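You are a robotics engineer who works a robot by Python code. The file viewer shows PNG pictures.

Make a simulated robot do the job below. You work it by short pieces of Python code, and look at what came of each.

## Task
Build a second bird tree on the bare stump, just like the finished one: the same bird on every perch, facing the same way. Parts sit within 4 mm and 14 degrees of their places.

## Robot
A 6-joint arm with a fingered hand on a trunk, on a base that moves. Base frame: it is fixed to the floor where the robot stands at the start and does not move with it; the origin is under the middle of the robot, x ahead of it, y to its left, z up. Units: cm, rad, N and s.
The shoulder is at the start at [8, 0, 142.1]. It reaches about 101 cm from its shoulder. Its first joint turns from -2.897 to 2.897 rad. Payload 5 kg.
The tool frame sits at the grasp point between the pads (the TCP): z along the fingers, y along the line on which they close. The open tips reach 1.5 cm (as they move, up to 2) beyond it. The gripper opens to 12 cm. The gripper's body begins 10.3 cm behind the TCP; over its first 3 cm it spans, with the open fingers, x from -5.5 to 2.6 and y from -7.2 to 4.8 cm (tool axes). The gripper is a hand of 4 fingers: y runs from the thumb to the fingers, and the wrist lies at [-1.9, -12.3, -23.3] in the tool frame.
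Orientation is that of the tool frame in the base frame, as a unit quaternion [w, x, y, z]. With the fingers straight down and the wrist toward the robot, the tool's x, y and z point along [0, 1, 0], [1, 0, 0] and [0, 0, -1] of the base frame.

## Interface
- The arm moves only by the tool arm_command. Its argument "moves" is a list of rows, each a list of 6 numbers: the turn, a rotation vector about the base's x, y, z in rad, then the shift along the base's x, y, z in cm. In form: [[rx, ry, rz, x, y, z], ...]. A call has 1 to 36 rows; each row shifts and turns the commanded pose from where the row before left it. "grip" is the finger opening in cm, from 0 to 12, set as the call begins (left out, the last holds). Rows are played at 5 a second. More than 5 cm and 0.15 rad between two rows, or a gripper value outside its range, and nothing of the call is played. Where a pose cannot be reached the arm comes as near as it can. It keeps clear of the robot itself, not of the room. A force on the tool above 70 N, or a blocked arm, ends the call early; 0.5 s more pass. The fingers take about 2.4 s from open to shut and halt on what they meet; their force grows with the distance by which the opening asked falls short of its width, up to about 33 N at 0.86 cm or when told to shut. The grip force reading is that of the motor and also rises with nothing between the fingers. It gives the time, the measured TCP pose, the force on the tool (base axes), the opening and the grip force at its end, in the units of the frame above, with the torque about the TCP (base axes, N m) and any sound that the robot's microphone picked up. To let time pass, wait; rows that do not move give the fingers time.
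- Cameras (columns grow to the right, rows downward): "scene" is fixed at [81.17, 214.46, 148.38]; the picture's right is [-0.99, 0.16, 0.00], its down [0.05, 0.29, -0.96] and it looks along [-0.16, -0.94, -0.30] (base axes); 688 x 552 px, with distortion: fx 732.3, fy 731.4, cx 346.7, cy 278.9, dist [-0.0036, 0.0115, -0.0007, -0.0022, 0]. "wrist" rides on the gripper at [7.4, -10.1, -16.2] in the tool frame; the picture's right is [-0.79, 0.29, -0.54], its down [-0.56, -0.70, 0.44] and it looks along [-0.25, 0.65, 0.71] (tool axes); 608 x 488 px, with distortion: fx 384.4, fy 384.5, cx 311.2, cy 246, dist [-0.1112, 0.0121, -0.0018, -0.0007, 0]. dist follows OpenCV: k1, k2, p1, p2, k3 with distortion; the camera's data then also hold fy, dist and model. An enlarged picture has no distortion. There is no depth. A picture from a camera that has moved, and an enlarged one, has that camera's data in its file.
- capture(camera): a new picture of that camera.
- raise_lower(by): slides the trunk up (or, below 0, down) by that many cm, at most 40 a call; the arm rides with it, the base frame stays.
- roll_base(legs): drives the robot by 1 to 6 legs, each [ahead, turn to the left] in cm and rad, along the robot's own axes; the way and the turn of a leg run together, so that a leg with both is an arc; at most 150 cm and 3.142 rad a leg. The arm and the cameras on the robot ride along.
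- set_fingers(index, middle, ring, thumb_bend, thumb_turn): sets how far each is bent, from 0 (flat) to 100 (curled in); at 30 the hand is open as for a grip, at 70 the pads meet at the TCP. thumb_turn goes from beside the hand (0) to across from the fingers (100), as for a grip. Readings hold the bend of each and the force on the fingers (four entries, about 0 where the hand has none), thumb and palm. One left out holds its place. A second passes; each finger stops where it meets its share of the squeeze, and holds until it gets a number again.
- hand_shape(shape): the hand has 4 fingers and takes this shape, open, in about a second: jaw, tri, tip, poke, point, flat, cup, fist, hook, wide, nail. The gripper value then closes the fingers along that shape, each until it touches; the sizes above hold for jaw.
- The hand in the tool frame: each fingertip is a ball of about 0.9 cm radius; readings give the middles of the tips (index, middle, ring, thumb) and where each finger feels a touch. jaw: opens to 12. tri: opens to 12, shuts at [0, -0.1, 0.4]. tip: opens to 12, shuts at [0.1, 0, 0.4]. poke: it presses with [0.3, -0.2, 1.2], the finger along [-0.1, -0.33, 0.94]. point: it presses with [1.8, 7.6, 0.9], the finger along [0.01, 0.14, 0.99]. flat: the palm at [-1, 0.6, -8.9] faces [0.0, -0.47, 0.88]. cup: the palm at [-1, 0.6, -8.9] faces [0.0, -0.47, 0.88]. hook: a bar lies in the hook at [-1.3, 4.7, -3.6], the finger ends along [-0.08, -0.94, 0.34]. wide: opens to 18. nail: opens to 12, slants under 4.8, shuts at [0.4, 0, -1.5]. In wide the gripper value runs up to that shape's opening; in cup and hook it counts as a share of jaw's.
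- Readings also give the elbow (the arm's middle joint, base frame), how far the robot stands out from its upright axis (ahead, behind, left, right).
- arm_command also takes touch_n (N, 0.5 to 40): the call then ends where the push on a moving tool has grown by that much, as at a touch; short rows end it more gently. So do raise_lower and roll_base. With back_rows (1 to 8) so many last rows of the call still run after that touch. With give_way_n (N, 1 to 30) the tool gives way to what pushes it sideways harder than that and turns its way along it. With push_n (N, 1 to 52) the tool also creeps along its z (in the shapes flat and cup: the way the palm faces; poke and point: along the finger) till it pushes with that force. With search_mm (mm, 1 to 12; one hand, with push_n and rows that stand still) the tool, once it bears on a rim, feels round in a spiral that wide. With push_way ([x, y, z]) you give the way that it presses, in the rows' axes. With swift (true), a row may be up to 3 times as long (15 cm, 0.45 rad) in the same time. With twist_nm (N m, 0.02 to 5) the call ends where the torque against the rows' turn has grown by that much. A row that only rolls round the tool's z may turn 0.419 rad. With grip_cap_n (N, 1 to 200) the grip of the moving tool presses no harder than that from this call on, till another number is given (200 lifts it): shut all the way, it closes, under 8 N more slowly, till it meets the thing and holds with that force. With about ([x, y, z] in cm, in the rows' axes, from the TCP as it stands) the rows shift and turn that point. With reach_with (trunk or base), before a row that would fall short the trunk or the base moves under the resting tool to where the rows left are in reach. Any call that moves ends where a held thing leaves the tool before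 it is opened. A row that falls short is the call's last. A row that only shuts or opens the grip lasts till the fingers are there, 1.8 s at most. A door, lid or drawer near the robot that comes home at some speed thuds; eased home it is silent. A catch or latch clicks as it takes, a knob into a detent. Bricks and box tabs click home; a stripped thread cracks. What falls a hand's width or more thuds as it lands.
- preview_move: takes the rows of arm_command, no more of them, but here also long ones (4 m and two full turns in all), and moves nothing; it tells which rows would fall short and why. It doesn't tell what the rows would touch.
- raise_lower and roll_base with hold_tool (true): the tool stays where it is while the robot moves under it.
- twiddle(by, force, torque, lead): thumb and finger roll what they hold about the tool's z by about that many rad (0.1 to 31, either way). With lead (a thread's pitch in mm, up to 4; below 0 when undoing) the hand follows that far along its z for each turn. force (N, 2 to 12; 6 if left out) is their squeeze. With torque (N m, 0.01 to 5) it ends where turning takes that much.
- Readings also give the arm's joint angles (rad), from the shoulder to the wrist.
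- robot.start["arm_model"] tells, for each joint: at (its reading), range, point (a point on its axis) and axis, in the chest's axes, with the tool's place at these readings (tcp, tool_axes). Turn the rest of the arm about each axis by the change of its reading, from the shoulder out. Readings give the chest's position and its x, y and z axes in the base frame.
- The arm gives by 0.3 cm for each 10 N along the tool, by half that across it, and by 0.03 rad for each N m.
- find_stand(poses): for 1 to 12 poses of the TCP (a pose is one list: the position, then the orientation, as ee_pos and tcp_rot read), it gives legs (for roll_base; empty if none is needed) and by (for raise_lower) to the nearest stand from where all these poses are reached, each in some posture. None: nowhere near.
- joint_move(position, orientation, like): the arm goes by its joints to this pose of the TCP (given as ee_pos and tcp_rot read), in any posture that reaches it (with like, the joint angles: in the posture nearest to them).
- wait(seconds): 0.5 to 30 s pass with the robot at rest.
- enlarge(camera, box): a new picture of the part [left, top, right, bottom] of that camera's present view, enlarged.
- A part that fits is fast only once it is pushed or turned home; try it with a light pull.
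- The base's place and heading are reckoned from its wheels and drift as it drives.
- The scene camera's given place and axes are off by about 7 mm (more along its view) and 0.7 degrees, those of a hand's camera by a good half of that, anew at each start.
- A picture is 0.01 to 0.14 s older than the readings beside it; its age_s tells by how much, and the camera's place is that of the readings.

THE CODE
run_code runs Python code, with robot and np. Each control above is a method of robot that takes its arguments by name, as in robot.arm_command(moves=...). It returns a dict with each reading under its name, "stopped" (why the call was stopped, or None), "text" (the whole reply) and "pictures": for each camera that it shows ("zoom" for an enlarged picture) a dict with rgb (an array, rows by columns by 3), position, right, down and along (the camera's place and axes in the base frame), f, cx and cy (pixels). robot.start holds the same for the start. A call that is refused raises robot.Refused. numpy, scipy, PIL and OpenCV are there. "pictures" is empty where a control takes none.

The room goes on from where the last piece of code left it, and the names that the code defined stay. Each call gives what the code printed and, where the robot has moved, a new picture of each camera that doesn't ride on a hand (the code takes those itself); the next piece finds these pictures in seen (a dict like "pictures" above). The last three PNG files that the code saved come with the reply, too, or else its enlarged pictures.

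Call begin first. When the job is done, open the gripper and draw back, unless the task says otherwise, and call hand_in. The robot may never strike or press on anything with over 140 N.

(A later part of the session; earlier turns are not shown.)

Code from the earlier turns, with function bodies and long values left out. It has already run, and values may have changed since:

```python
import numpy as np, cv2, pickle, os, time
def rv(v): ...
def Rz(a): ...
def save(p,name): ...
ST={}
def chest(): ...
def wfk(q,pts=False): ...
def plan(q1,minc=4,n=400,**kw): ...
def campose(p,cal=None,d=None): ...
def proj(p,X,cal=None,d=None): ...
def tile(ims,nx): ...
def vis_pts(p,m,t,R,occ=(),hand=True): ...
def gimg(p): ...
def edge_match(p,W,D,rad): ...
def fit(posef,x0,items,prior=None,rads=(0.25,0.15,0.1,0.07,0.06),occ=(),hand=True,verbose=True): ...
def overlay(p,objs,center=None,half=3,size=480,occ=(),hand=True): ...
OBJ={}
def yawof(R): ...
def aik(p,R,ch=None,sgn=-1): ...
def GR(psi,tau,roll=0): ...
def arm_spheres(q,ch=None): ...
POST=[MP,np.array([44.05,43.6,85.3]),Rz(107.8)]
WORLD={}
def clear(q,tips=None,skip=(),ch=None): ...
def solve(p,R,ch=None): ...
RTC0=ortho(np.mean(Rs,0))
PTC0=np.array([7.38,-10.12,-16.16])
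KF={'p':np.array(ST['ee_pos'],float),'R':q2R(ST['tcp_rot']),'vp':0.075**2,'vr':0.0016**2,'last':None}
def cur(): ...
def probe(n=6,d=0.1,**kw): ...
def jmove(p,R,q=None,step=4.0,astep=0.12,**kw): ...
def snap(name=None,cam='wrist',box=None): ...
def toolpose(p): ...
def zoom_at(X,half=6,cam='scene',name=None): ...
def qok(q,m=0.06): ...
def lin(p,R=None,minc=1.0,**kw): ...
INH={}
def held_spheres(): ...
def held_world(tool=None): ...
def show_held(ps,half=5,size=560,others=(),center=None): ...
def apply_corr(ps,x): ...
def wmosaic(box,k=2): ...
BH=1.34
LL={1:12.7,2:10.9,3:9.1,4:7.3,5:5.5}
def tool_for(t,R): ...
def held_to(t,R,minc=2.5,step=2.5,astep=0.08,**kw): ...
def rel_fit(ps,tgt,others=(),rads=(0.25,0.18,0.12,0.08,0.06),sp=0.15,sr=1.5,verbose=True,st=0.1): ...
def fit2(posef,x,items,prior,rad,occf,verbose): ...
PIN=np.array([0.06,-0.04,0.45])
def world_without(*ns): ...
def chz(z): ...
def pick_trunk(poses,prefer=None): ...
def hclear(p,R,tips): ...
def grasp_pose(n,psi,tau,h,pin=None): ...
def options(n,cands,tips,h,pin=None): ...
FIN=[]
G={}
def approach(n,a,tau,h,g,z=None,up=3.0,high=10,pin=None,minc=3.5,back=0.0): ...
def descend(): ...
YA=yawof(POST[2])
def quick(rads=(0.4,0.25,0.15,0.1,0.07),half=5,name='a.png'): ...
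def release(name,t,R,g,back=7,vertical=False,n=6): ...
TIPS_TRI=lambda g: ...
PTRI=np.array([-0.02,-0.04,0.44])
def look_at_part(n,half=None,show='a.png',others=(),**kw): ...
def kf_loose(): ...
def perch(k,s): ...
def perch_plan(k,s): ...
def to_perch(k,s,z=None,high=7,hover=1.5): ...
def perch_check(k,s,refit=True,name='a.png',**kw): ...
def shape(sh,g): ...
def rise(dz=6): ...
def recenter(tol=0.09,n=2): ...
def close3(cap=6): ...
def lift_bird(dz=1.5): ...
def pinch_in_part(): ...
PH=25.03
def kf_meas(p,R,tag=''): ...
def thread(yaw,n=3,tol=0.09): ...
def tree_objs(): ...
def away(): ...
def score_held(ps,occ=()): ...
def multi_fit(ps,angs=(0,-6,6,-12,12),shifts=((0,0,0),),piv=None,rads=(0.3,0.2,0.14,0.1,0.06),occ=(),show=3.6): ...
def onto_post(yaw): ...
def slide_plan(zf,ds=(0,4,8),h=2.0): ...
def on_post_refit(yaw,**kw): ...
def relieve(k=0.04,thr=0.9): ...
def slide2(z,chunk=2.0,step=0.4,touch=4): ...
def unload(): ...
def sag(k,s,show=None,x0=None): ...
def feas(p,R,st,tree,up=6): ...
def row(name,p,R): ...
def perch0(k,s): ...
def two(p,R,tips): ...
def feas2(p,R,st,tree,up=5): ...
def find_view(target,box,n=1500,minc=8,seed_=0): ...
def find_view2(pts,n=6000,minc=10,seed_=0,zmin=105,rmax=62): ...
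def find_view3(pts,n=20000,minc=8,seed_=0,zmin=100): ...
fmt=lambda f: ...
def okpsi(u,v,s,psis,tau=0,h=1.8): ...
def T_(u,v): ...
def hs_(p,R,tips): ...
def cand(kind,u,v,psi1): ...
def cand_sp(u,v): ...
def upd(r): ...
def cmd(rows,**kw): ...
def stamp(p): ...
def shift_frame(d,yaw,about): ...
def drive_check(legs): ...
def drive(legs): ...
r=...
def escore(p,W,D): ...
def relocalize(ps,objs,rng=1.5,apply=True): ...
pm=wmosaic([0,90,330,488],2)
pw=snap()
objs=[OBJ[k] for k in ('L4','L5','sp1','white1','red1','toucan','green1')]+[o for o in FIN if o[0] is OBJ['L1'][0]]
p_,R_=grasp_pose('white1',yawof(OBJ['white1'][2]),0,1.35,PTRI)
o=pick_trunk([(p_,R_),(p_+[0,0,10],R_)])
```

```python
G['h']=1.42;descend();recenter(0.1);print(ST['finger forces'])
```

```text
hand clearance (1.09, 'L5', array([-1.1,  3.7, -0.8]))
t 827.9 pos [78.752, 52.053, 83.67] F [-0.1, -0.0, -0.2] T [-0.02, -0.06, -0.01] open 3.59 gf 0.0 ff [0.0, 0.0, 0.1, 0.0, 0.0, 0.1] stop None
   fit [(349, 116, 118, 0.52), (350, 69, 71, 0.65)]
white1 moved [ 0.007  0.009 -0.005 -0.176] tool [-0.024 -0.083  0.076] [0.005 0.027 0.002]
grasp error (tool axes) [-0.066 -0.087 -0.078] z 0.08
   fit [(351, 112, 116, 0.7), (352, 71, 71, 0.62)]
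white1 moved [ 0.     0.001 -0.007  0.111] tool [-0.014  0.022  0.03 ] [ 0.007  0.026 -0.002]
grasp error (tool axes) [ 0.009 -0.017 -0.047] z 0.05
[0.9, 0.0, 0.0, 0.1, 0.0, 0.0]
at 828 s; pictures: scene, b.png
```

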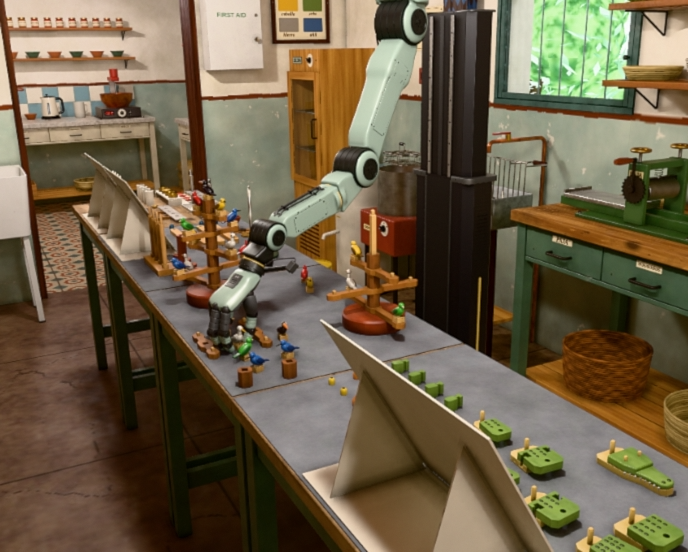

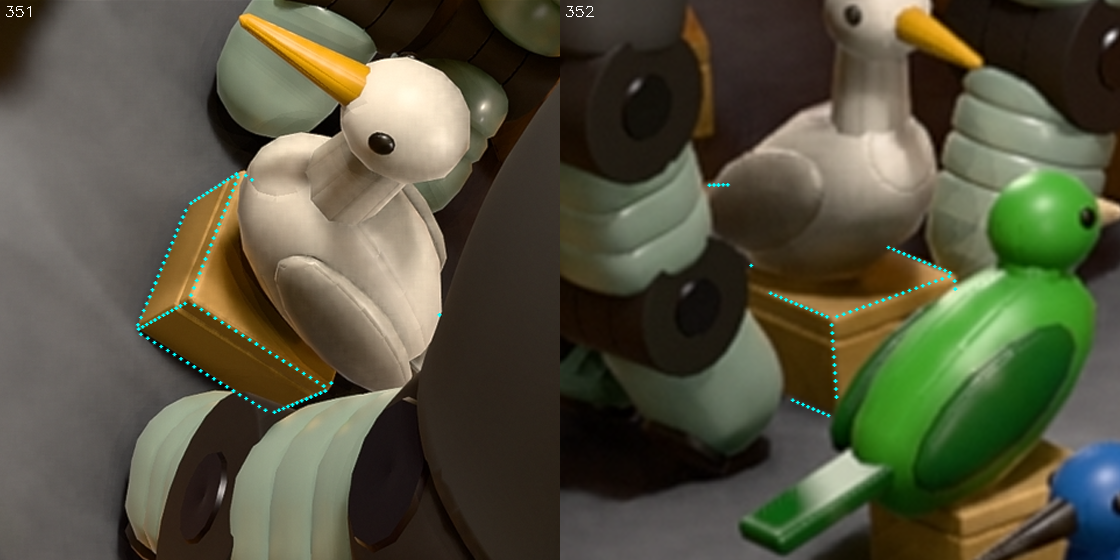

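```python
close3();ps=lift_bird()
```

```text
t 832.3 pos [78.872, 52.283, 83.47] F [-1.1, 0.2, 0.8] T [0.01, 0.0, -0.05] open 1.63 gf 5.5 ff [3.6, 2.7, 0.0, 0.0, 5.7, 0.0] stop None
[[1.12, 1.32, 0.53], [-1.24, 1.55, 0.41], [-3.33, -0.47, -7.85], [-0.04, -2.14, 0.25]] [[1.11, 0.95, 0.7], [-0.9, 0.86, 0.41], None, [0.11, -1.17, 0.25]]
y from touch -0.13 model -0.02
t 833.6 pos [78.572, 52.313, 85.17] F [0.7, -0.3, -0.2] T [-0.0, 0.01, 0.03] open 1.64 gf 4.1 ff [2.6, 1.7, 0.0, 0.0, 4.3, 0.0] stop None
[[1.12, 1.32, 0.53], [-1.24, 1.55, 0.41], [-3.28, -0.53, -7.47], [0.04, -2.11, 0.3]] [[1.18, 0.67, 0.56], [-0.93, 0.78, 0.4], None, [0.12, -1.36, 0.3]]
   fit [(353, 56, 56, 0.26), (354, 50, 51, 0.29)]
held: change [ 0.029 -0.021 -0.095  0.392 -1.889 -3.786] scene shift [-0.08   0.004 -0.005] | in tool [-0.033 -0.126  1.812] | world [78.627 52.247 83.415] yaw 129.54 tilt [-0.867  1.783]
[array([ 1.115, -0.867,  1.295]), array([-1.001, -0.833,  1.387]), array([0.188, 1.232, 1.509])]
at 834 s; pictures: scene, a.png
```

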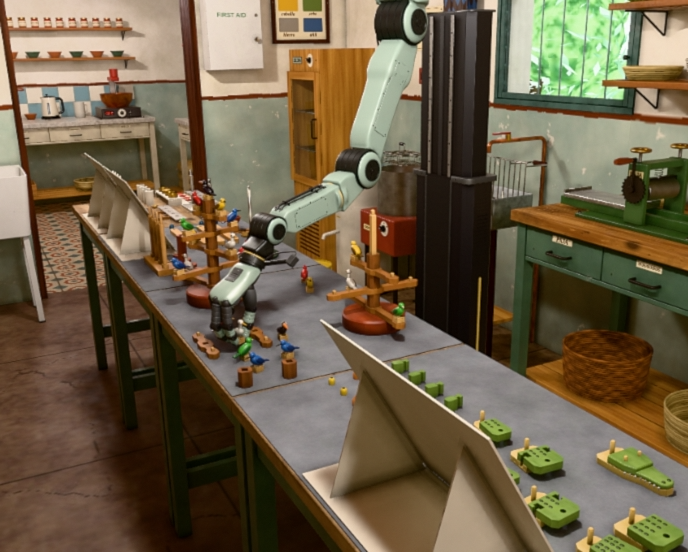

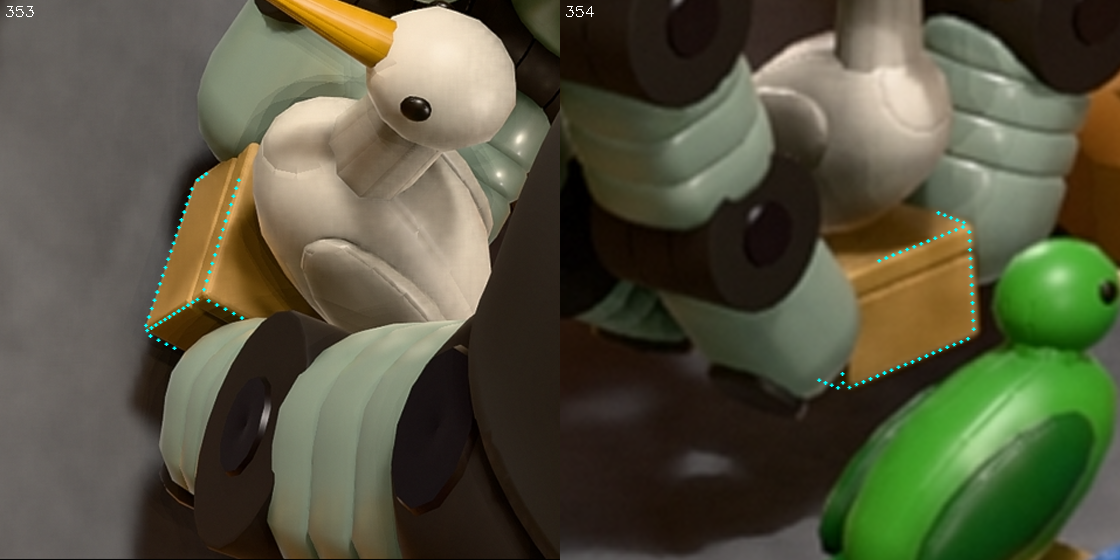

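```python
rise(8);ps=quick(half=4,name='b.png');print(ST['finger forces'],pinch_in_part());o=perch_plan(3,1)
t,R=perch(3,1);p_,B_=tool_for(t+[0,0,7],R);q=solve(p_,B_)[0];print(q,clear(q));path=plan(q,2.5);print(len(path),[wfk(v)[0] for v in path])
```

```text
fit [(355, 54, 54, 0.44), (356, 58, 65, 0.35)]
held: change [-0.006  0.068  0.067 -0.815  1.186 -0.223] scene shift [-0.033  0.008 -0.02 ] | in tool [-0.018 -0.044  1.879] | world [78.691 52.304 91.314] yaw 129.75 tilt [-0.873  0.396]
[2.9, 2.8, 0.0, 0.0, 5.8, 0.0] [array([ 0.997, -0.8  ,  1.395]), array([-0.999, -0.817,  1.34 ]), array([0.162, 1.134, 1.48 ])]
psi 103 hand [(0.49, 'L3'), (1.67, 'L3'), (3.0, 'post'), (3.97, 'post')]
trunk (155.7, 11.2, 0.12)
[-1.159  0.005  0.     2.116 -0.646 -1.868  1.06 ] (3.9653393671681725, 'parts')
2 [array([ 60.688,  61.06 , 103.202]), array([ 41.541,  52.322, 105.747])]
at 835 s; pictures: scene, b.png
```

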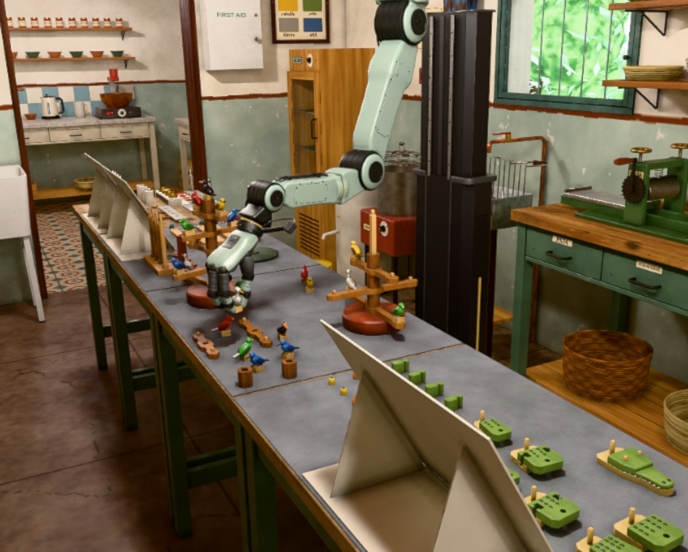

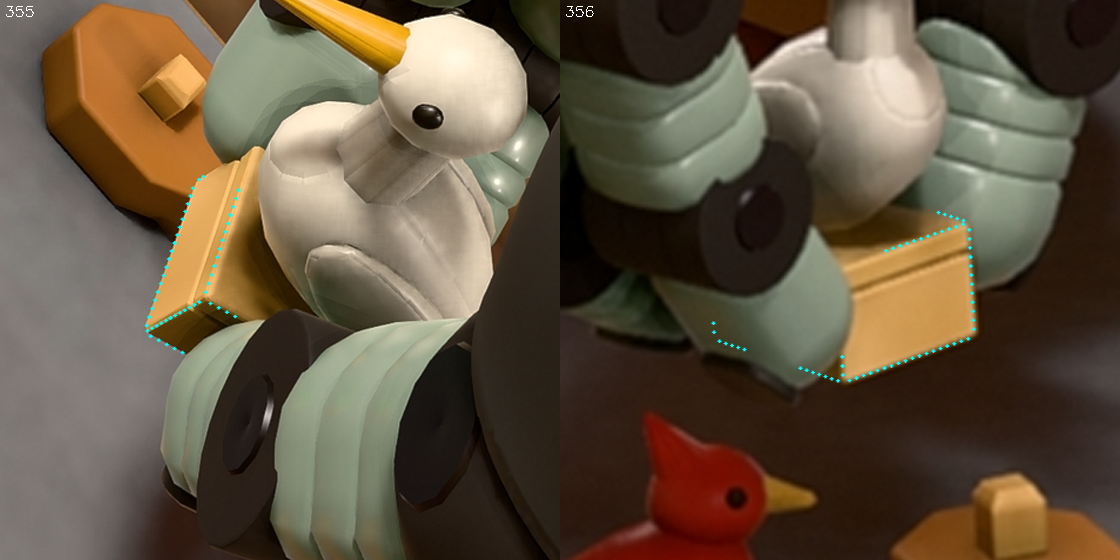

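```python
def goto_safe(p,R,wants=(6,5,4,3,2.5),step=3,astep=0.1):
    q=solve(p,R)[0];q0=np.array(ST['joint angles'],float);rng=np.random.default_rng(1)
    def prof(qs):
        Q=np.vstack([a+(b-a)*np.linspace(0,1,max(3,int(np.abs(b-a).max()/0.05)+1))[:,None] for a,b in zip(qs[:-1],qs[1:])]);c=np.array([clear(x)[0] for x in Q]);P=np.array([wfk(x)[0] for x in Q])
        allow=np.minimum(c[0]+0.35*np.linalg.norm(P-P[0],axis=1),c[-1]+0.35*np.linalg.norm(P-P[-1],axis=1))-0.3
        bad=c<allow;return c[bad].min() if bad.any() else 99
    best=(prof([q0,q]),[q]);C=[]
    if best[0]<wants[0]:
        for i in range(1500):
            s=rng.uniform(0.15,0.85);v=q0+(q-q0)*s+rng.normal(size=7)*np.array([.2,.3,0,.4,.25,.3,.25])*rng.uniform(0.3,1.3)
            if qok(v,0.08) and v[1]>-0.05 and v[3]<2.35: C.append((np.linalg.norm(v-q0)+np.linalg.norm(q-v),i,v))
        n=0
        for _,_,v in sorted(C):
            if clear(v)[0]<max(best[0],wants[0]): continue
            c=prof([q0,v,q]);n+=1
            if c>best[0]: best=(c,[v,q])
            if c>=wants[0] or n>70: break
    print('path clearance %.1f'%best[0],[wfk(v)[0].round(0) for v in best[1]])
    if best[0]<wants[-1]: raise RuntimeError('no good path')
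    for v in best[1][:-1]: jmove(*wfk(v),v,step,astep)
    return jmove(p,R,q,step,astep)
def goto(p,R,minc=4,step=4.0,astep=0.12): return goto_safe(p,R,(max(6,minc),minc),step,astep)
to_perch(3,1,155.7);ps=perch_check(3,1,sp=0.15,sr=2);print(pinch_in_part())
```

```text
path clearance 6.1 [array([ 61.,  57., 109.]), array([ 42.,  52., 106.])]
   fit [(357, 36, 43, 0.89), (358, 264, 317, 0.75), (359, 155, 162, 0.34), (359, 12, 12, 0.09)]
L3 moved [ 0.013 -0.091  0.041  0.551] tool [-0.172  0.118 -0.021] [-0.046 -0.002  0.113]
   fit [(357, 53, 53, 0.33), (358, 33, 69, 0.66), (359, 52, 53, 0.5), (357, 38, 42, 0.4), (358, 256, 316, 0.7), (359, 153, 161, 0.28)]
in-hand change [ 0.005 -0.024  0.057 -0.153  3.98   0.38 ] tool [-0.024  0.014 -0.01 ] [-0.07  -0.027  0.097] scene [-0.007 -0.001  0.003] 
 held at [41.313 52.623 98.27 ] yaw 106.86 tilt [ 0.758 -3.824]
offset from peg [-0.103  0.426  1.36 ] in perch axes [ 0.437 -0.031  1.36 ] dyaw -0.8
[array([ 1.059, -0.882,  1.353]), array([-0.765, -0.785,  1.468]), array([0.138, 1.259, 1.619])]
at 843 s; pictures: scene, a.png
```

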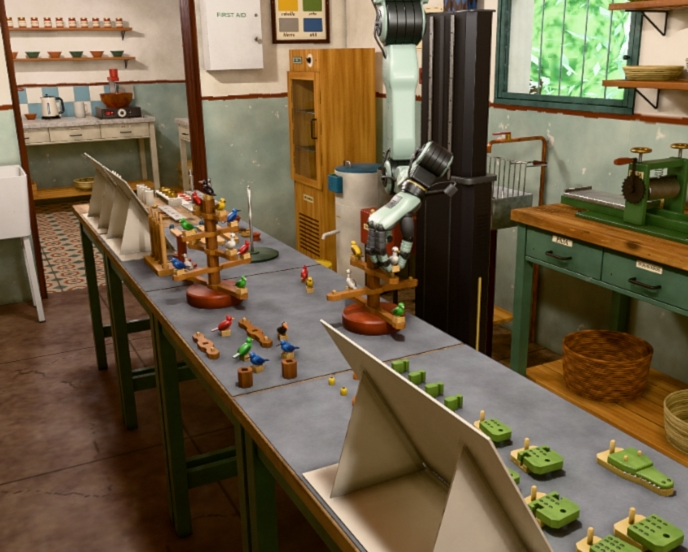

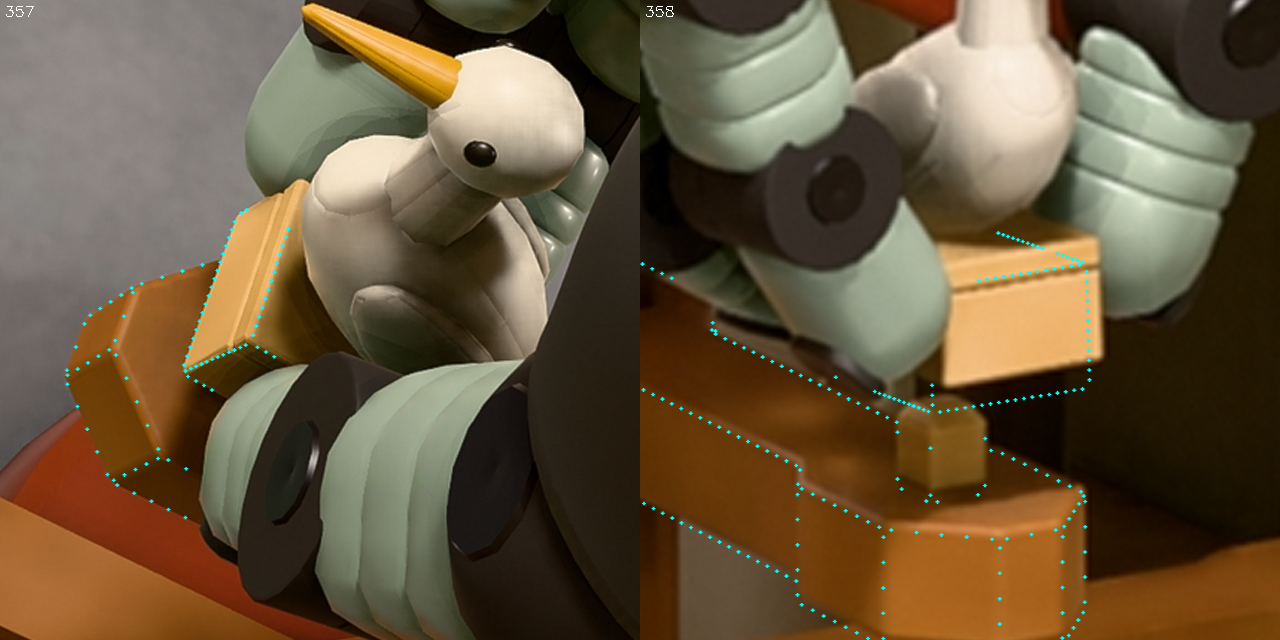

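```python
src='''
def oscore(p,m,t,R,occ,sig=1.0):
    v=vis_pts(p,m,t,R,occ)
    if v.sum()<6: return None
    W=m.P[v]@R.T+t;q,nn,ok,w=edge_match(p,W,m.D[v]@R.T,0.06);d=np.abs(((proj(p,W)-q)*nn).sum(1));return float((ok*w*np.exp(-0.5*(d/sig)**2)).mean())
def fit_branch_scene(k,p,occ,pitches=(0,)):
    m,t0,R0=OBJ['L%d'%k];R0=Rz(yawof(R0));t0=POST[1]+[0,0,5*(k-1)+0.02];ax=R0[:,1]
    def posef(x,kk):
        D=rv(ax*np.radians(x[0]))@Rz(x[1]);return t0+[x[2],x[3],x[4]+abs(np.radians(x[0]))*1.5],D@R0
    best=None
    for a0 in pitches:
        x=fit(posef,[a0,0,0,0,0],[(p,m)],prior=lambda x:2*np.r_[x[0]/5,x[1]/2,x[2:4]/0.04,x[4]/0.03],rads=(0.25,0.15,0.08,0.05),occ=occ,verbose=False);s=oscore(p,m,*posef(x,0),occ)
        if best is None or s>best[0]: best=(s,x)
    OBJ['L%d'%k][1:]=list(posef(best[1],0));print('branch pitch %.2f dyaw %.2f shift'%tuple(best[1][:2]),best[1][2:],'score %.2f'%best[0])
def perch(k,s):
    if k==6: return POST[1]+[0,0,PH+0.03],Rz(YA+180)
    m,t,R=OBJ['L%d'%k];y=yawof(R);want=YA+90*((k+1)%2)+(0 if s>0 else 180);sg=1
    if abs((y-want+180)%360-180)>90: y+=180;sg=-1
    return t+R@np.array([sg*LL[k],0,BH]),Rz(y)
def perch_check(k,s,refit=True,name='a.png',depths=(0,-0.35,0.35),sp=0.06,sr=1.2,st=0.15):
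    t,R=held_world();ps=[zoom_at(t,5,'wrist'),zoom_at(t,10),snap()];n='L%d'%k if k<6 else 'post'
    oth=[o for kk,o in OBJ.items() if kk!=n and np.linalg.norm(o[1]-t)<25]
    if refit and k<6: fit_branch_scene(k,zoom_at(OBJ[n][1],13),oth+[(INH['m'],t,R)],(0,-1.5,1.5))
    tg=[OBJ[n]];k0=dict(KF);i0=dict(INH);a,B=cur();v=t-(a+B@PTC0);v/=np.linalg.norm(v);best=None;sc=[]
    for d in depths:
        KF.update(k0);INH.update(i0);KF['p']=k0['p']+v*d
        for p in ps:
            p['tool']=(KF['p'].copy(),B)
            if p['cam']=='wrist': p['_raw']=(KF['p']+B@PTC0,B@RTC0)
        x=rel_fit(ps,tg,oth,sp=sp,sr=sr,st=st,verbose=False);h=(INH['m'],*held_world());ss=INH['sshift']
        S=[oscore(ps[0],*h,tg+oth),oscore(ps[1],h[0],h[1]+ss,h[2],tg+oth),oscore(ps[0],*tg[0],[h]+oth),oscore(ps[2],*tg[0],[h]+oth)];sv=np.mean([q for q in S if q is not None]);sc.append(round(sv,2))
        if best is None or sv>best[0]: best=(sv,dict(KF),dict(INH),[(p['tool'],p.get('_raw')) for p in ps],x,S)
    KF.update(best[1]);INH.update(best[2]);held_spheres()
    for p,(x,y) in zip(ps,best[3]):
        p['tool']=x
        if y is not None: p['_raw']=y
    if name: save(tile(show_held(ps[:1],3.5,600,others=tg)+show_held(ps[1:2],3.5,600,others=tg),2),name)
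    tp,Rp=perch(k,s);t,R=held_world();print('scores',sc,[q and round(q,2) for q in best[5]],'in-hand',best[4][:6].round(2),'tool',KF['p']-k0['p'],'\\n offset in perch axes',Rp.T@(t-tp),'dyaw %.1f'%((yawof(R)-yawof(Rp)+180)%360-180),'tilt',np.degrees(R[:2,2]).round(1));return ps
'''
open('lib28.py','w').write(src);exec(src)
D=cv2.Rodrigues(np.radians([-0.153,3.98,0.38]))[0];INH['R']=D.T@INH['R'];INH['t']=np.array([-0.018,-0.044,1.879]);OBJ['L3'][2]=Rz(107.2)
ps=perch_check(3,1)
```

```text
branch pitch -0.91 dyaw 0.28 shift [ 0.029 -0.023  0.028] score 0.65
scores [np.float64(0.55), np.float64(0.7), np.float64(0.6)] [0.78, 0.84, 0.5, 0.7] in-hand [ 0.03 -0.05 -0.01  0.5   3.42  0.21] tool [-0.063  0.108  0.275] 
 offset in perch axes [0.502 0.076 1.562] dyaw -0.7 tilt [ 1.3 -3.3]
at 843 s; pictures: a.png
```

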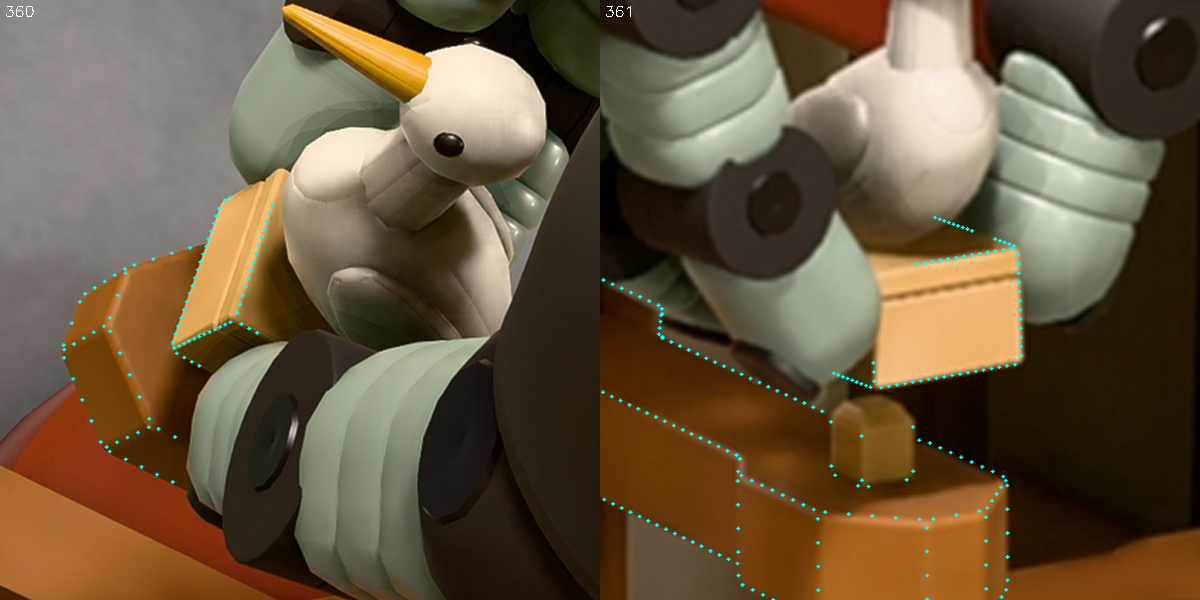

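```python
src='''
def sag(k,s,show=None):
    m,t,R=OBJ['L%d'%k];tp,Rp=perch(k,s);p=zoom_at(tp,7);ax=Rp[:,1];occ=[o for kk,o in OBJ.items() if kk!='L%d'%k and np.linalg.norm(o[1]-t)<16]+([(INH['m'],*held_world())] if INH.get('m') is not None else [])
    pv=t+Rp[:,0]*1.0
    def posef(x,kk):
        D=rv(ax*np.radians(x[0]))@Rz(x[1]);return pv+D@(t-pv),D@R
    best=None
    for a0 in (0,1.5,3):
        x=fit(posef,[a0,0],[(p,m)],prior=lambda x:np.r_[x[0]/10,x[1]/2],rads=(0.25,0.15,0.08,0.05),occ=occ,verbose=False);sc=oscore(p,m,*posef(x,0),occ)
        if best is None or sc>best[0]: best=(sc,x)
    x=best[1];drop=np.radians(x[0])*(LL[k]-1.0)
    if show: save(overlay(p,[(m,*posef(x,0))],center=tp,half=4,size=560,occ=occ),show)
    return round(float(drop),2),round(float(x[1]),2),round(float(best[0]),2)
def hover(k,s,bias=(0,0),tol=0.07,n=4,z=1.25):
    for i in range(n):
        tp,Rp=perch(k,s);held_to(tp+Rp@np.array([*bias,z]),Rp,minc=None,step=0.4,astep=0.04);perch_check(k,s,refit=False,depths=(0,),name='b.png',st=0.1)
        e=Rp.T@(held_world()[0]-tp)-[*bias,z]
        if np.linalg.norm(e[:2])<tol*1.6: break
    return e
def down(k,s,e,zend=0.2,lim=0.15):
    tp,Rp=perch(k,s);s0=sag(k,s)[0] if k<6 else 0;d=Rp@np.array([-0.7*e[0],-0.7*e[1],0]);z=(held_world()[0]-tp)[2]
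    cmd([[0,0,0,d[0],d[1],1.05-z],[0]*6]);z=1.05
    while z>zend+0.01:
        dz=min(0.17,z-zend);z-=dz;r=cmd([[0,0,0,0,0,-dz]]+[[0]*6]*5);sg=sag(k,s,'a.png') if k<6 else (0,);print('z %.2f'%z,'F perch',(Rp.T@r['mean force']).round(1),'sag',sg,[r['finger forces'][i] for i in (0,1,4)])
        if sg[0]-s0>lim or r['mean force'][2]>1: return False
    return True
def let_go(k,s,name):
    release(name,*perch(k,s),3.6,back=7,vertical=True);kf_loose()
    if k<6: fit_branch_scene(k,zoom_at(OBJ['L%d'%k][1],13),[o for kk,o in OBJ.items() if kk!='L%d'%k and np.linalg.norm(o[1]-POST[1])<40],(0,-1.5,1.5));OBJ[name][1]=perch(k,s)[0]
    ps=look_at_part(name,sz=0.3,others=[OBJ['L%d'%k]] if k<6 else [POST]);tp,Rp=perch(k,s);print('seated at',Rp.T@(OBJ[name][1]-tp),'dyaw %.1f'%((yawof(OBJ[name][2])-yawof(Rp)+180)%360-180));world_without()
'''
open('lib29.py','w').write(src);exec(src)
e=hover(3,1,(0.04,0));print(e)
if np.linalg.norm(e[:2])<0.12: print(down(3,1,e))
```

```text
scores [np.float64(0.77)] [0.88, 0.81, 0.6, 0.77] in-hand [ 0.01 -0.02 -0.02  0.1   0.76  0.27] tool [-0.062 -0.142 -0.033] 
 offset in perch axes [-0.063  0.126  1.232] dyaw -0.4 tilt [ 0.3 -0.8]
scores [np.float64(0.76)] [0.87, 0.82, 0.58, 0.75] in-hand [ 0.   -0.01 -0.01  0.12  0.08  0.15] tool [ 0.103 -0.007 -0.063] 
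 offset in perch axes [ 0.003 -0.091  1.188] dyaw -0.2 tilt [ 0.1 -0.1]
[-0.037 -0.091 -0.062]
z 0.88 F perch [-0.  -0.  -0.3] sag (0.0, 0.01, 0.66) [2.3, 2.1, 4.3]
z 0.71 F perch [ 0.1 -0.  -0.1] sag (0.09, 0.03, 0.64) [2.3, 2.0, 4.4]
z 0.54 F perch [-0.6  0.1  0.2] sag (0.16, 0.01, 0.61) [2.3, 2.2, 4.4]
False
at 849 s; pictures: scene, b.png, a.png
```

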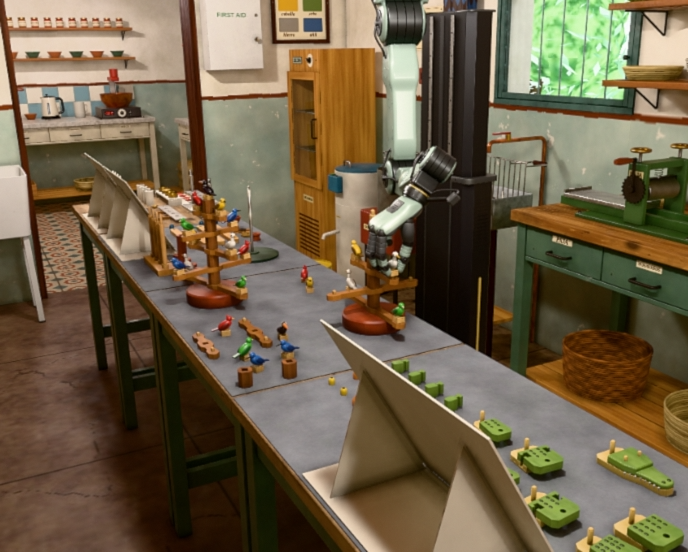

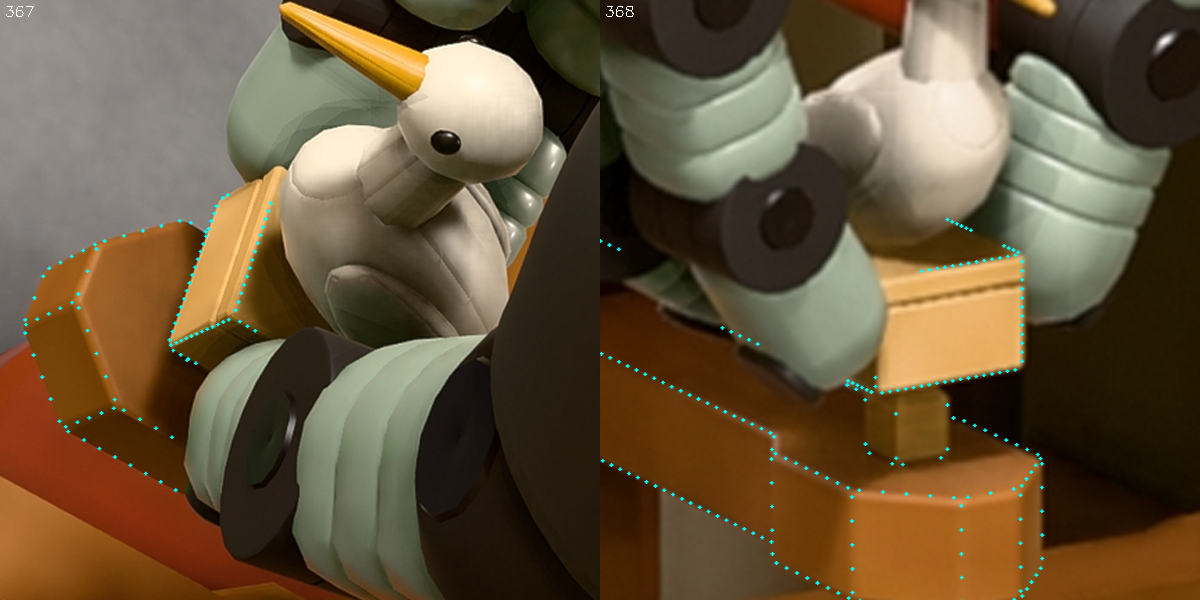

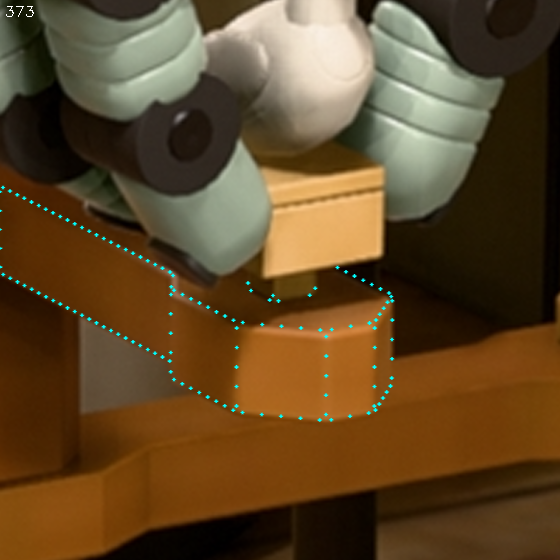

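```python
def nudge(k,s,dx,dy,dz=0,n=6):
    tp,Rp=perch(k,s);d=Rp@np.array([dx,dy,dz]);r=cmd([[0,0,0,*d]]+[[0]*6]*n);print('z %.2f'%(held_world()[0]-tp)[2],'F perch',(Rp.T@r['mean force']).round(1),'sag',sag(k,s,'a.png') if k<6 else '');return r
nudge(3,1,-0.08,0);nudge(3,1,0,0,-0.15);nudge(3,1,0,0,-0.15)
```

```text
z 0.52 F perch [-0.1 -0.1 -0.1] sag (0.09, 0.15, 0.62)
z 0.37 F perch [-0.1 -0.  -0.2] sag (0.02, -0.27, 0.63)
z 0.21 F perch [ 0.  -0.1  0. ] sag (0.05, -0.32, 0.63)
at 854 s; pictures: scene, a.png
```

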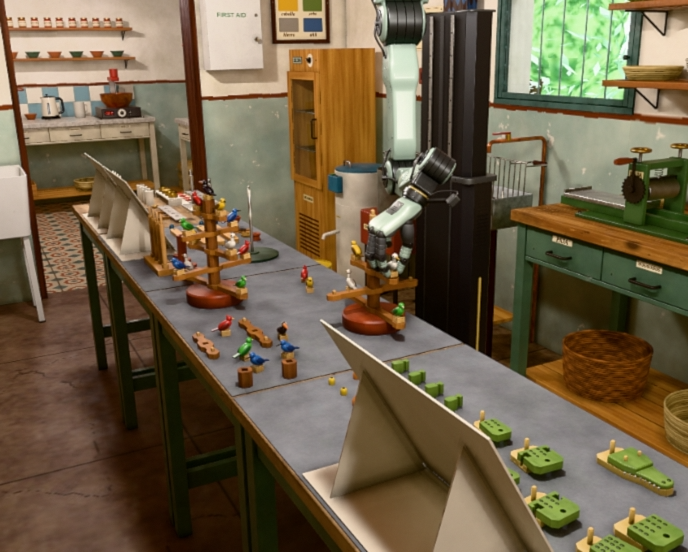

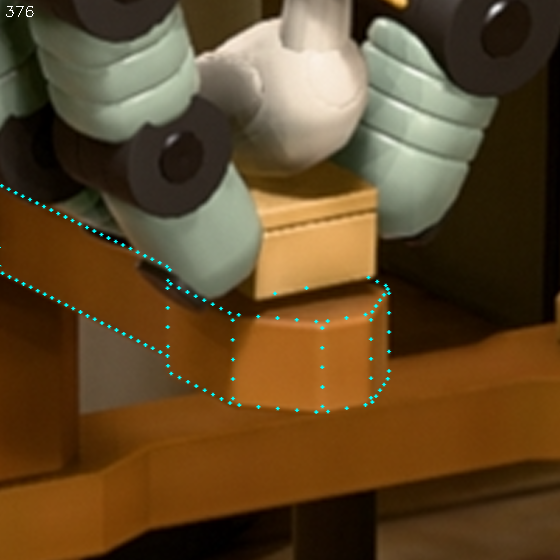

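```python
nudge(3,1,0,0,-0.15);let_go(3,1,'b3+')
```

```text
z 0.06 F perch [ 0.2 -0.1 -0.1] sag (0.04, -0.35, 0.63)
hand tri 3.51 [58.0, 58.0, 95.0, 58.0, 100.0] [[1.15, 2.73, 0.45], [-1.13, 2.72, 0.47], [-3.25, -0.79, -6.58], [0.13, -2.86, 0.39]]
t 860.1 pos [41.922, 52.053, 106.43] F [-0.3, -0.9, -0.8] T [0.03, 0.03, 0.01] open 3.51 gf 0.1 ff [0.0, 0.0, 0.0, 0.0, 0.0, 0.1] stop None
branch pitch -0.25 dyaw -0.59 shift [ 0.027 -0.018  0.022] score 0.63
   fit [(379, 79, 83, 0.67), (380, 149, 150, 0.41), (381, 82, 83, 0.56), (379, 99, 126, 0.33), (381, 204, 223, 0.33)]
b3+ moved [ 0.006 -0.028  0.058  0.42 ] tool [0.035 0.202 0.077] [ 0.046 -0.002 -0.09 ]
seated at [-0.029  0.002  0.058] dyaw 1.0
at 860 s; pictures: scene, a.png
```

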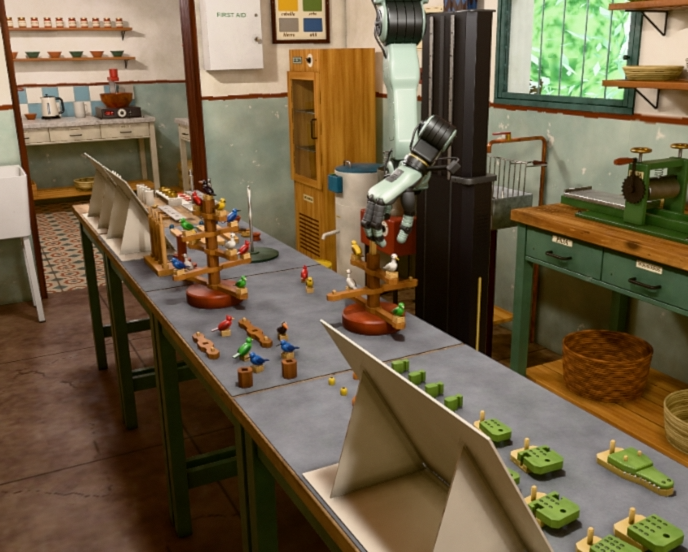

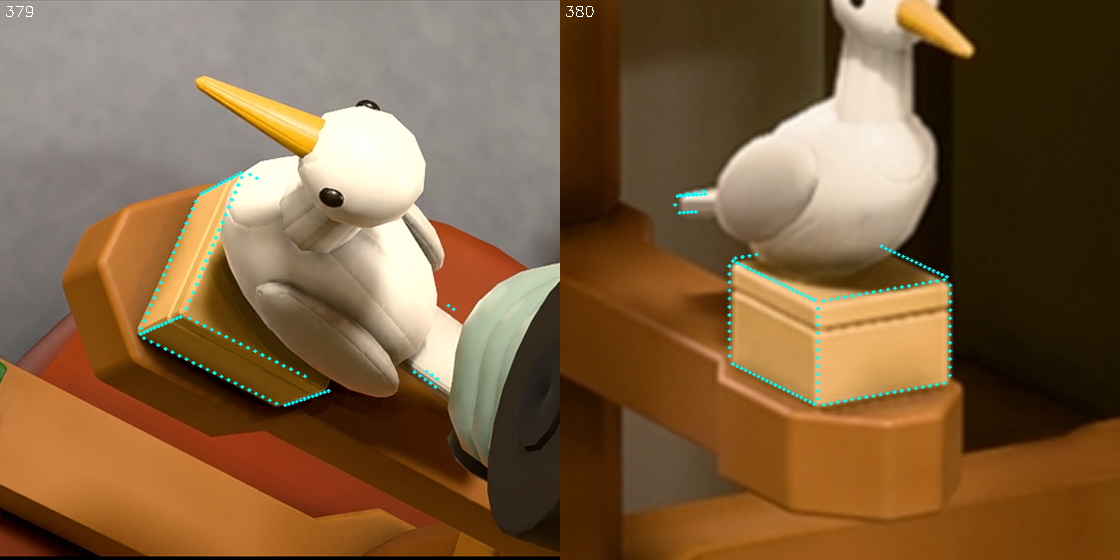

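```python
world_without('red1');st=(np.r_[chest()[0][:2],0],chest()[1]);y=yawof(OBJ['red1'][2])
for dy in (0,-6):
    for roll in (0,3,-3,5,-5):
        R_=GR(y+dy,0,roll);p_=OBJ['red1'][1]+[0,0,1.45]-R_@PTRI;print(dy,roll,'y-axis z %.2f'%R_[2,1],hclear(p_,R_,TIPS_TRI(3.6))[:2],feas2(p_,R_,st,WORLD['tree'],up=8))
world_without()
def show_arm(name='a.png',half=22):
    A=np.vstack([arm_spheres(np.array(ST['joint angles']))]);P=wfk(ST['joint angles'],True)[2];z=zoom_at(P[5],half);im=z['rgb'].copy();c=campose(z)[0]
    for s in A:
        uv=proj(z,s[:3])[0];cv2.circle(im,(int(uv[0]),int(uv[1])),int(s[3]*z['f']/np.linalg.norm(s[:3]-c)),(0,255,255),1)
    save(im,name);return z
show_arm()
```

```text
0 0 y-axis z 0.00 (1.77, 'FIN') (151, 1.8, (82.0, -4.0, 111.0), 0.32)
0 3 y-axis z -0.05 (2.81, 'FIN') (151, 2.8, (82.0, -4.0, 111.0), 0.34)
0 -3 y-axis z 0.05 (0.84, 'FIN') (151, 0.9, (82.0, -4.0, 111.0), 0.28)
0 5 y-axis z -0.09 (2.84, 'L4') (151, 3.5, (82.0, -4.0, 111.0), 0.35)
0 -5 y-axis z 0.09 (0.31, 'FIN') (148, 0.3, (81.0, 0.0, 102.0), 0.45)
-6 0 y-axis z 0.00 (2.99, 'FIN') (151, 2.0, (82.0, -4.0, 111.0), 0.42)
-6 3 y-axis z -0.05 (2.91, 'L5') (151, 2.9, (82.0, -4.0, 111.0), 0.43)
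-6 -3 y-axis z 0.05 (2.15, 'FIN') (151, 1.2, (81.0, 0.0, 102.0), 0.41)
-6 5 y-axis z -0.09 (2.85, 'L5') (151, 3.5, (82.0, -4.0, 111.0), 0.43)
-6 -5 y-axis z 0.09 (1.67, 'FIN') (151, 0.5, (82.0, -4.0, 107.0), 0.39)
at 860 s; pictures: a.png
```

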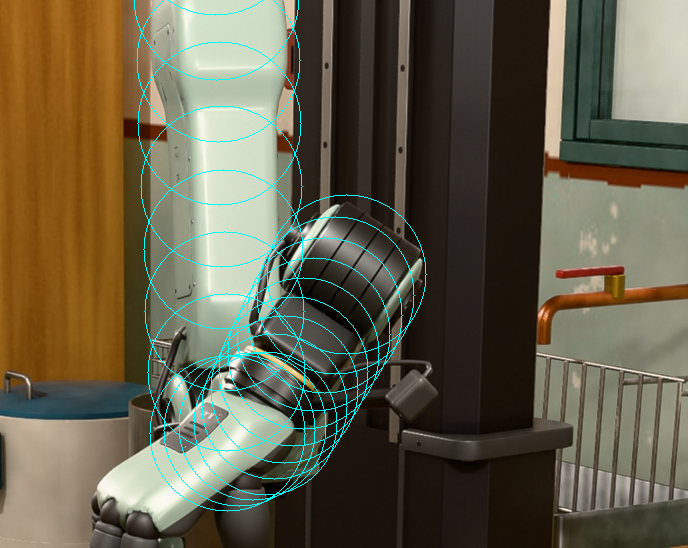

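```python
def grasp_pose(n,psi,tau,h,pin=None):
    R=GR(psi,tau,G.get('roll',0));return OBJ[n][1]+[0,0,h]-R@(PIN if pin is None else pin),R
G['roll']=1.5;p_,R_=grasp_pose('red1',yawof(OBJ['red1'][2])-4,0,1.48,PTRI);world_without('red1')
for zt in (148,151,155.5):
    print(zt,[(lambda q:(round(clear(q,ch=chz(zt))[0],1) if qok(q) else None))(aik(p_+[0,0,dz],R_,chz(zt))) for dz in (0,2,4,6,8,10,14)])
world_without()
lin(cur()[0]+[0,2,3],minc=2);print(clear(ST['joint angles']))
```

```text
148 [0.4, 2.3, 2.2, 2.4, 2.9, 3.5, 5.3]
151 [0.4, 2.2, 2.3, 2.6, 3.2, 4.0, 6.0]
155.5 [None, 2.3, 2.6, 3.1, 3.8, 4.7, 6.8]
Traceback (most recent call last):
  File "code180", line 7, in <module>
    lin(cur()[0]+[0,2,3],minc=2);print(clear(ST['joint angles']))
    ~~~^^^^^^^^^^^^^^^^^^^^^^^^^
RuntimeError: line leaves reach at [ 41.785  54.258 109.503] [-1.168  0.128  0.     2.09  -0.711 -1.986  0.932]
at 860 s; pictures: none, as the robot has not moved
```

```python
print(clear(ST['joint angles']))
goto(Rz(18)@np.array([80,24,104]),GR(150,0),minc=2.5)
ps=approach('red1',-4,0,1.48,3.6,z=151,up=5.0,high=13,pin=PTRI);show_arm('b.png',18)
```

```text
(3.114904144263549, 'parts')
path clearance 99.0 [array([ 49.,  57., 114.]), array([ 69.,  48., 104.])]
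path clearance 12.6 [array([ 81.,  43., 101.])]
way down (2.434434128843116, 'parts')
   fit [(383, 112, 115, 0.66), (384, 171, 172, 0.42)]
red1 moved [ 0.057  0.131 -0.007 -1.058] tool [ 0.061 -0.044  0.102] [0.014 0.001 0.007]
at 872 s; pictures: scene, a.png, b.png
```

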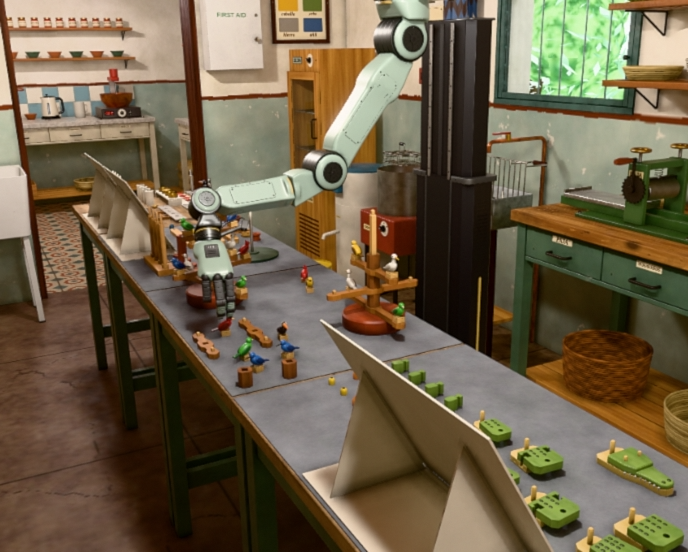

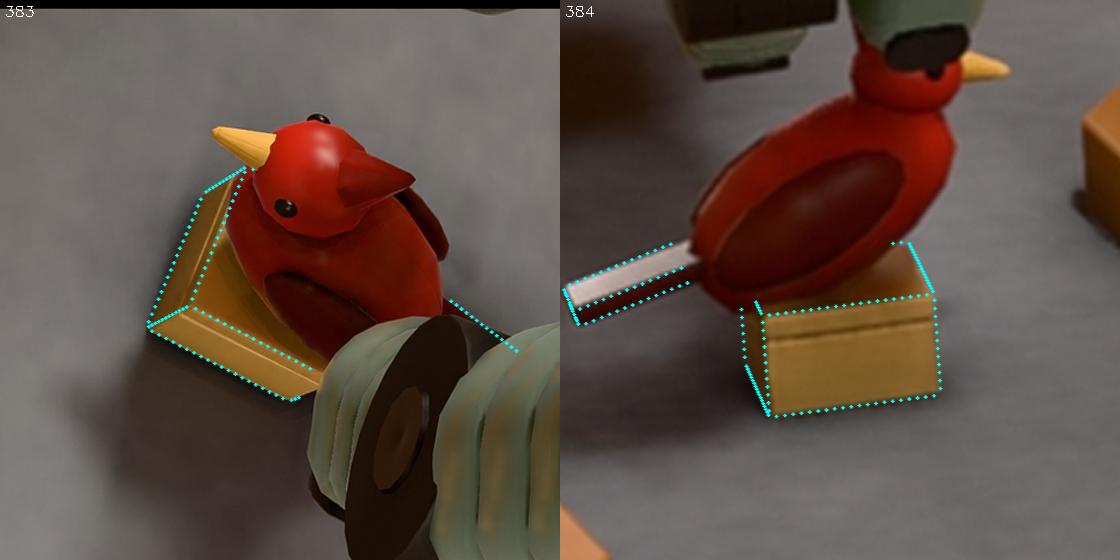

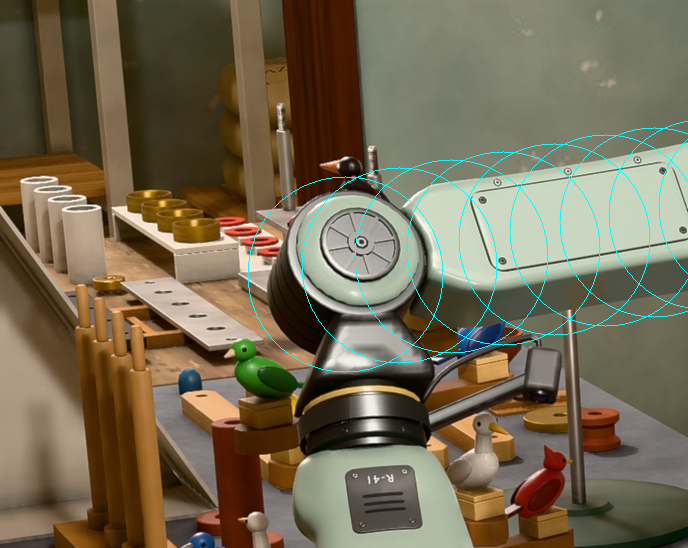

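```python
r=descend();recenter(0.12);print(ST['finger forces'])
if not r['stopped']:
    if max(ST['finger forces'][:5])>1.5: unload()
    close3();ps=lift_bird()
```

```text
hand clearance (2.88, 'L5', array([-1.1,  3.7, -0.8]))
t 875.3 pos [81.235, 42.989, 83.73] F [0.6, -0.2, -0.2] T [-0.05, 0.03, 0.02] open 3.51 gf 0.1 ff [0.0, 0.0, 0.1, 0.0, 0.0, 0.0] stop None
   fit [(386, 105, 114, 0.49), (387, 64, 64, 0.4)]
red1 moved [-0.011  0.007  0.004  0.214] tool [-0.063 -0.092  0.011] [ 0.006  0.011 -0.006]
grasp error (tool axes) [ 0.068 -0.091  0.001] z 0.0
[0.0, 0.0, 0.1, 0.0, 0.0, 0.0]
t 879.2 pos [81.245, 42.979, 83.77] F [-0.3, 0.3, 0.4] T [0.0, 0.0, 0.0] open 1.39 gf 4.6 ff [3.9, 2.0, 0.0, 0.0, 5.6, 0.0] stop None
[[1.19, 1.31, 0.5], [-1.12, 1.7, 0.42], [-3.24, -0.66, -7.58], [-0.15, -2.0, 0.42]] [[0.99, 0.67, 0.56], [-0.83, 1.03, 0.35], None, [0.03, -1.19, 0.43]]
y from touch -0.17 model 0.09
t 880.5 pos [81.365, 42.789, 85.35] F [0.1, 0.9, 0.7] T [-0.03, 0.04, 0.02] open 1.39 gf 4.8 ff [3.8, 1.9, 0.0, 0.1, 5.6, 0.1] stop None
[[1.19, 1.31, 0.5], [-1.12, 1.7, 0.42], [-3.24, -0.66, -7.58], [0.0, -2.01, 0.35]] [[1.07, 0.66, 0.49], [-0.8, 1.05, 0.46], None, [0.08, -1.2, 0.32]]
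   fit [(388, 52, 54, 0.79), (389, 72, 77, 0.56)]
held: change [ 0.035 -0.033 -0.022  0.493 -0.842 -4.614] scene shift [ 0.015 -0.009  0.024] | in tool [-0.066 -0.134  1.897] | world [81.389 42.564 83.392] yaw -166.97 tilt [-0.782  0.388]
[array([ 0.979, -0.981,  1.407]), array([-0.929, -1.079,  1.406]), array([0.283, 1.007, 1.597])]
at 881 s; pictures: scene, b.png, a.png
```

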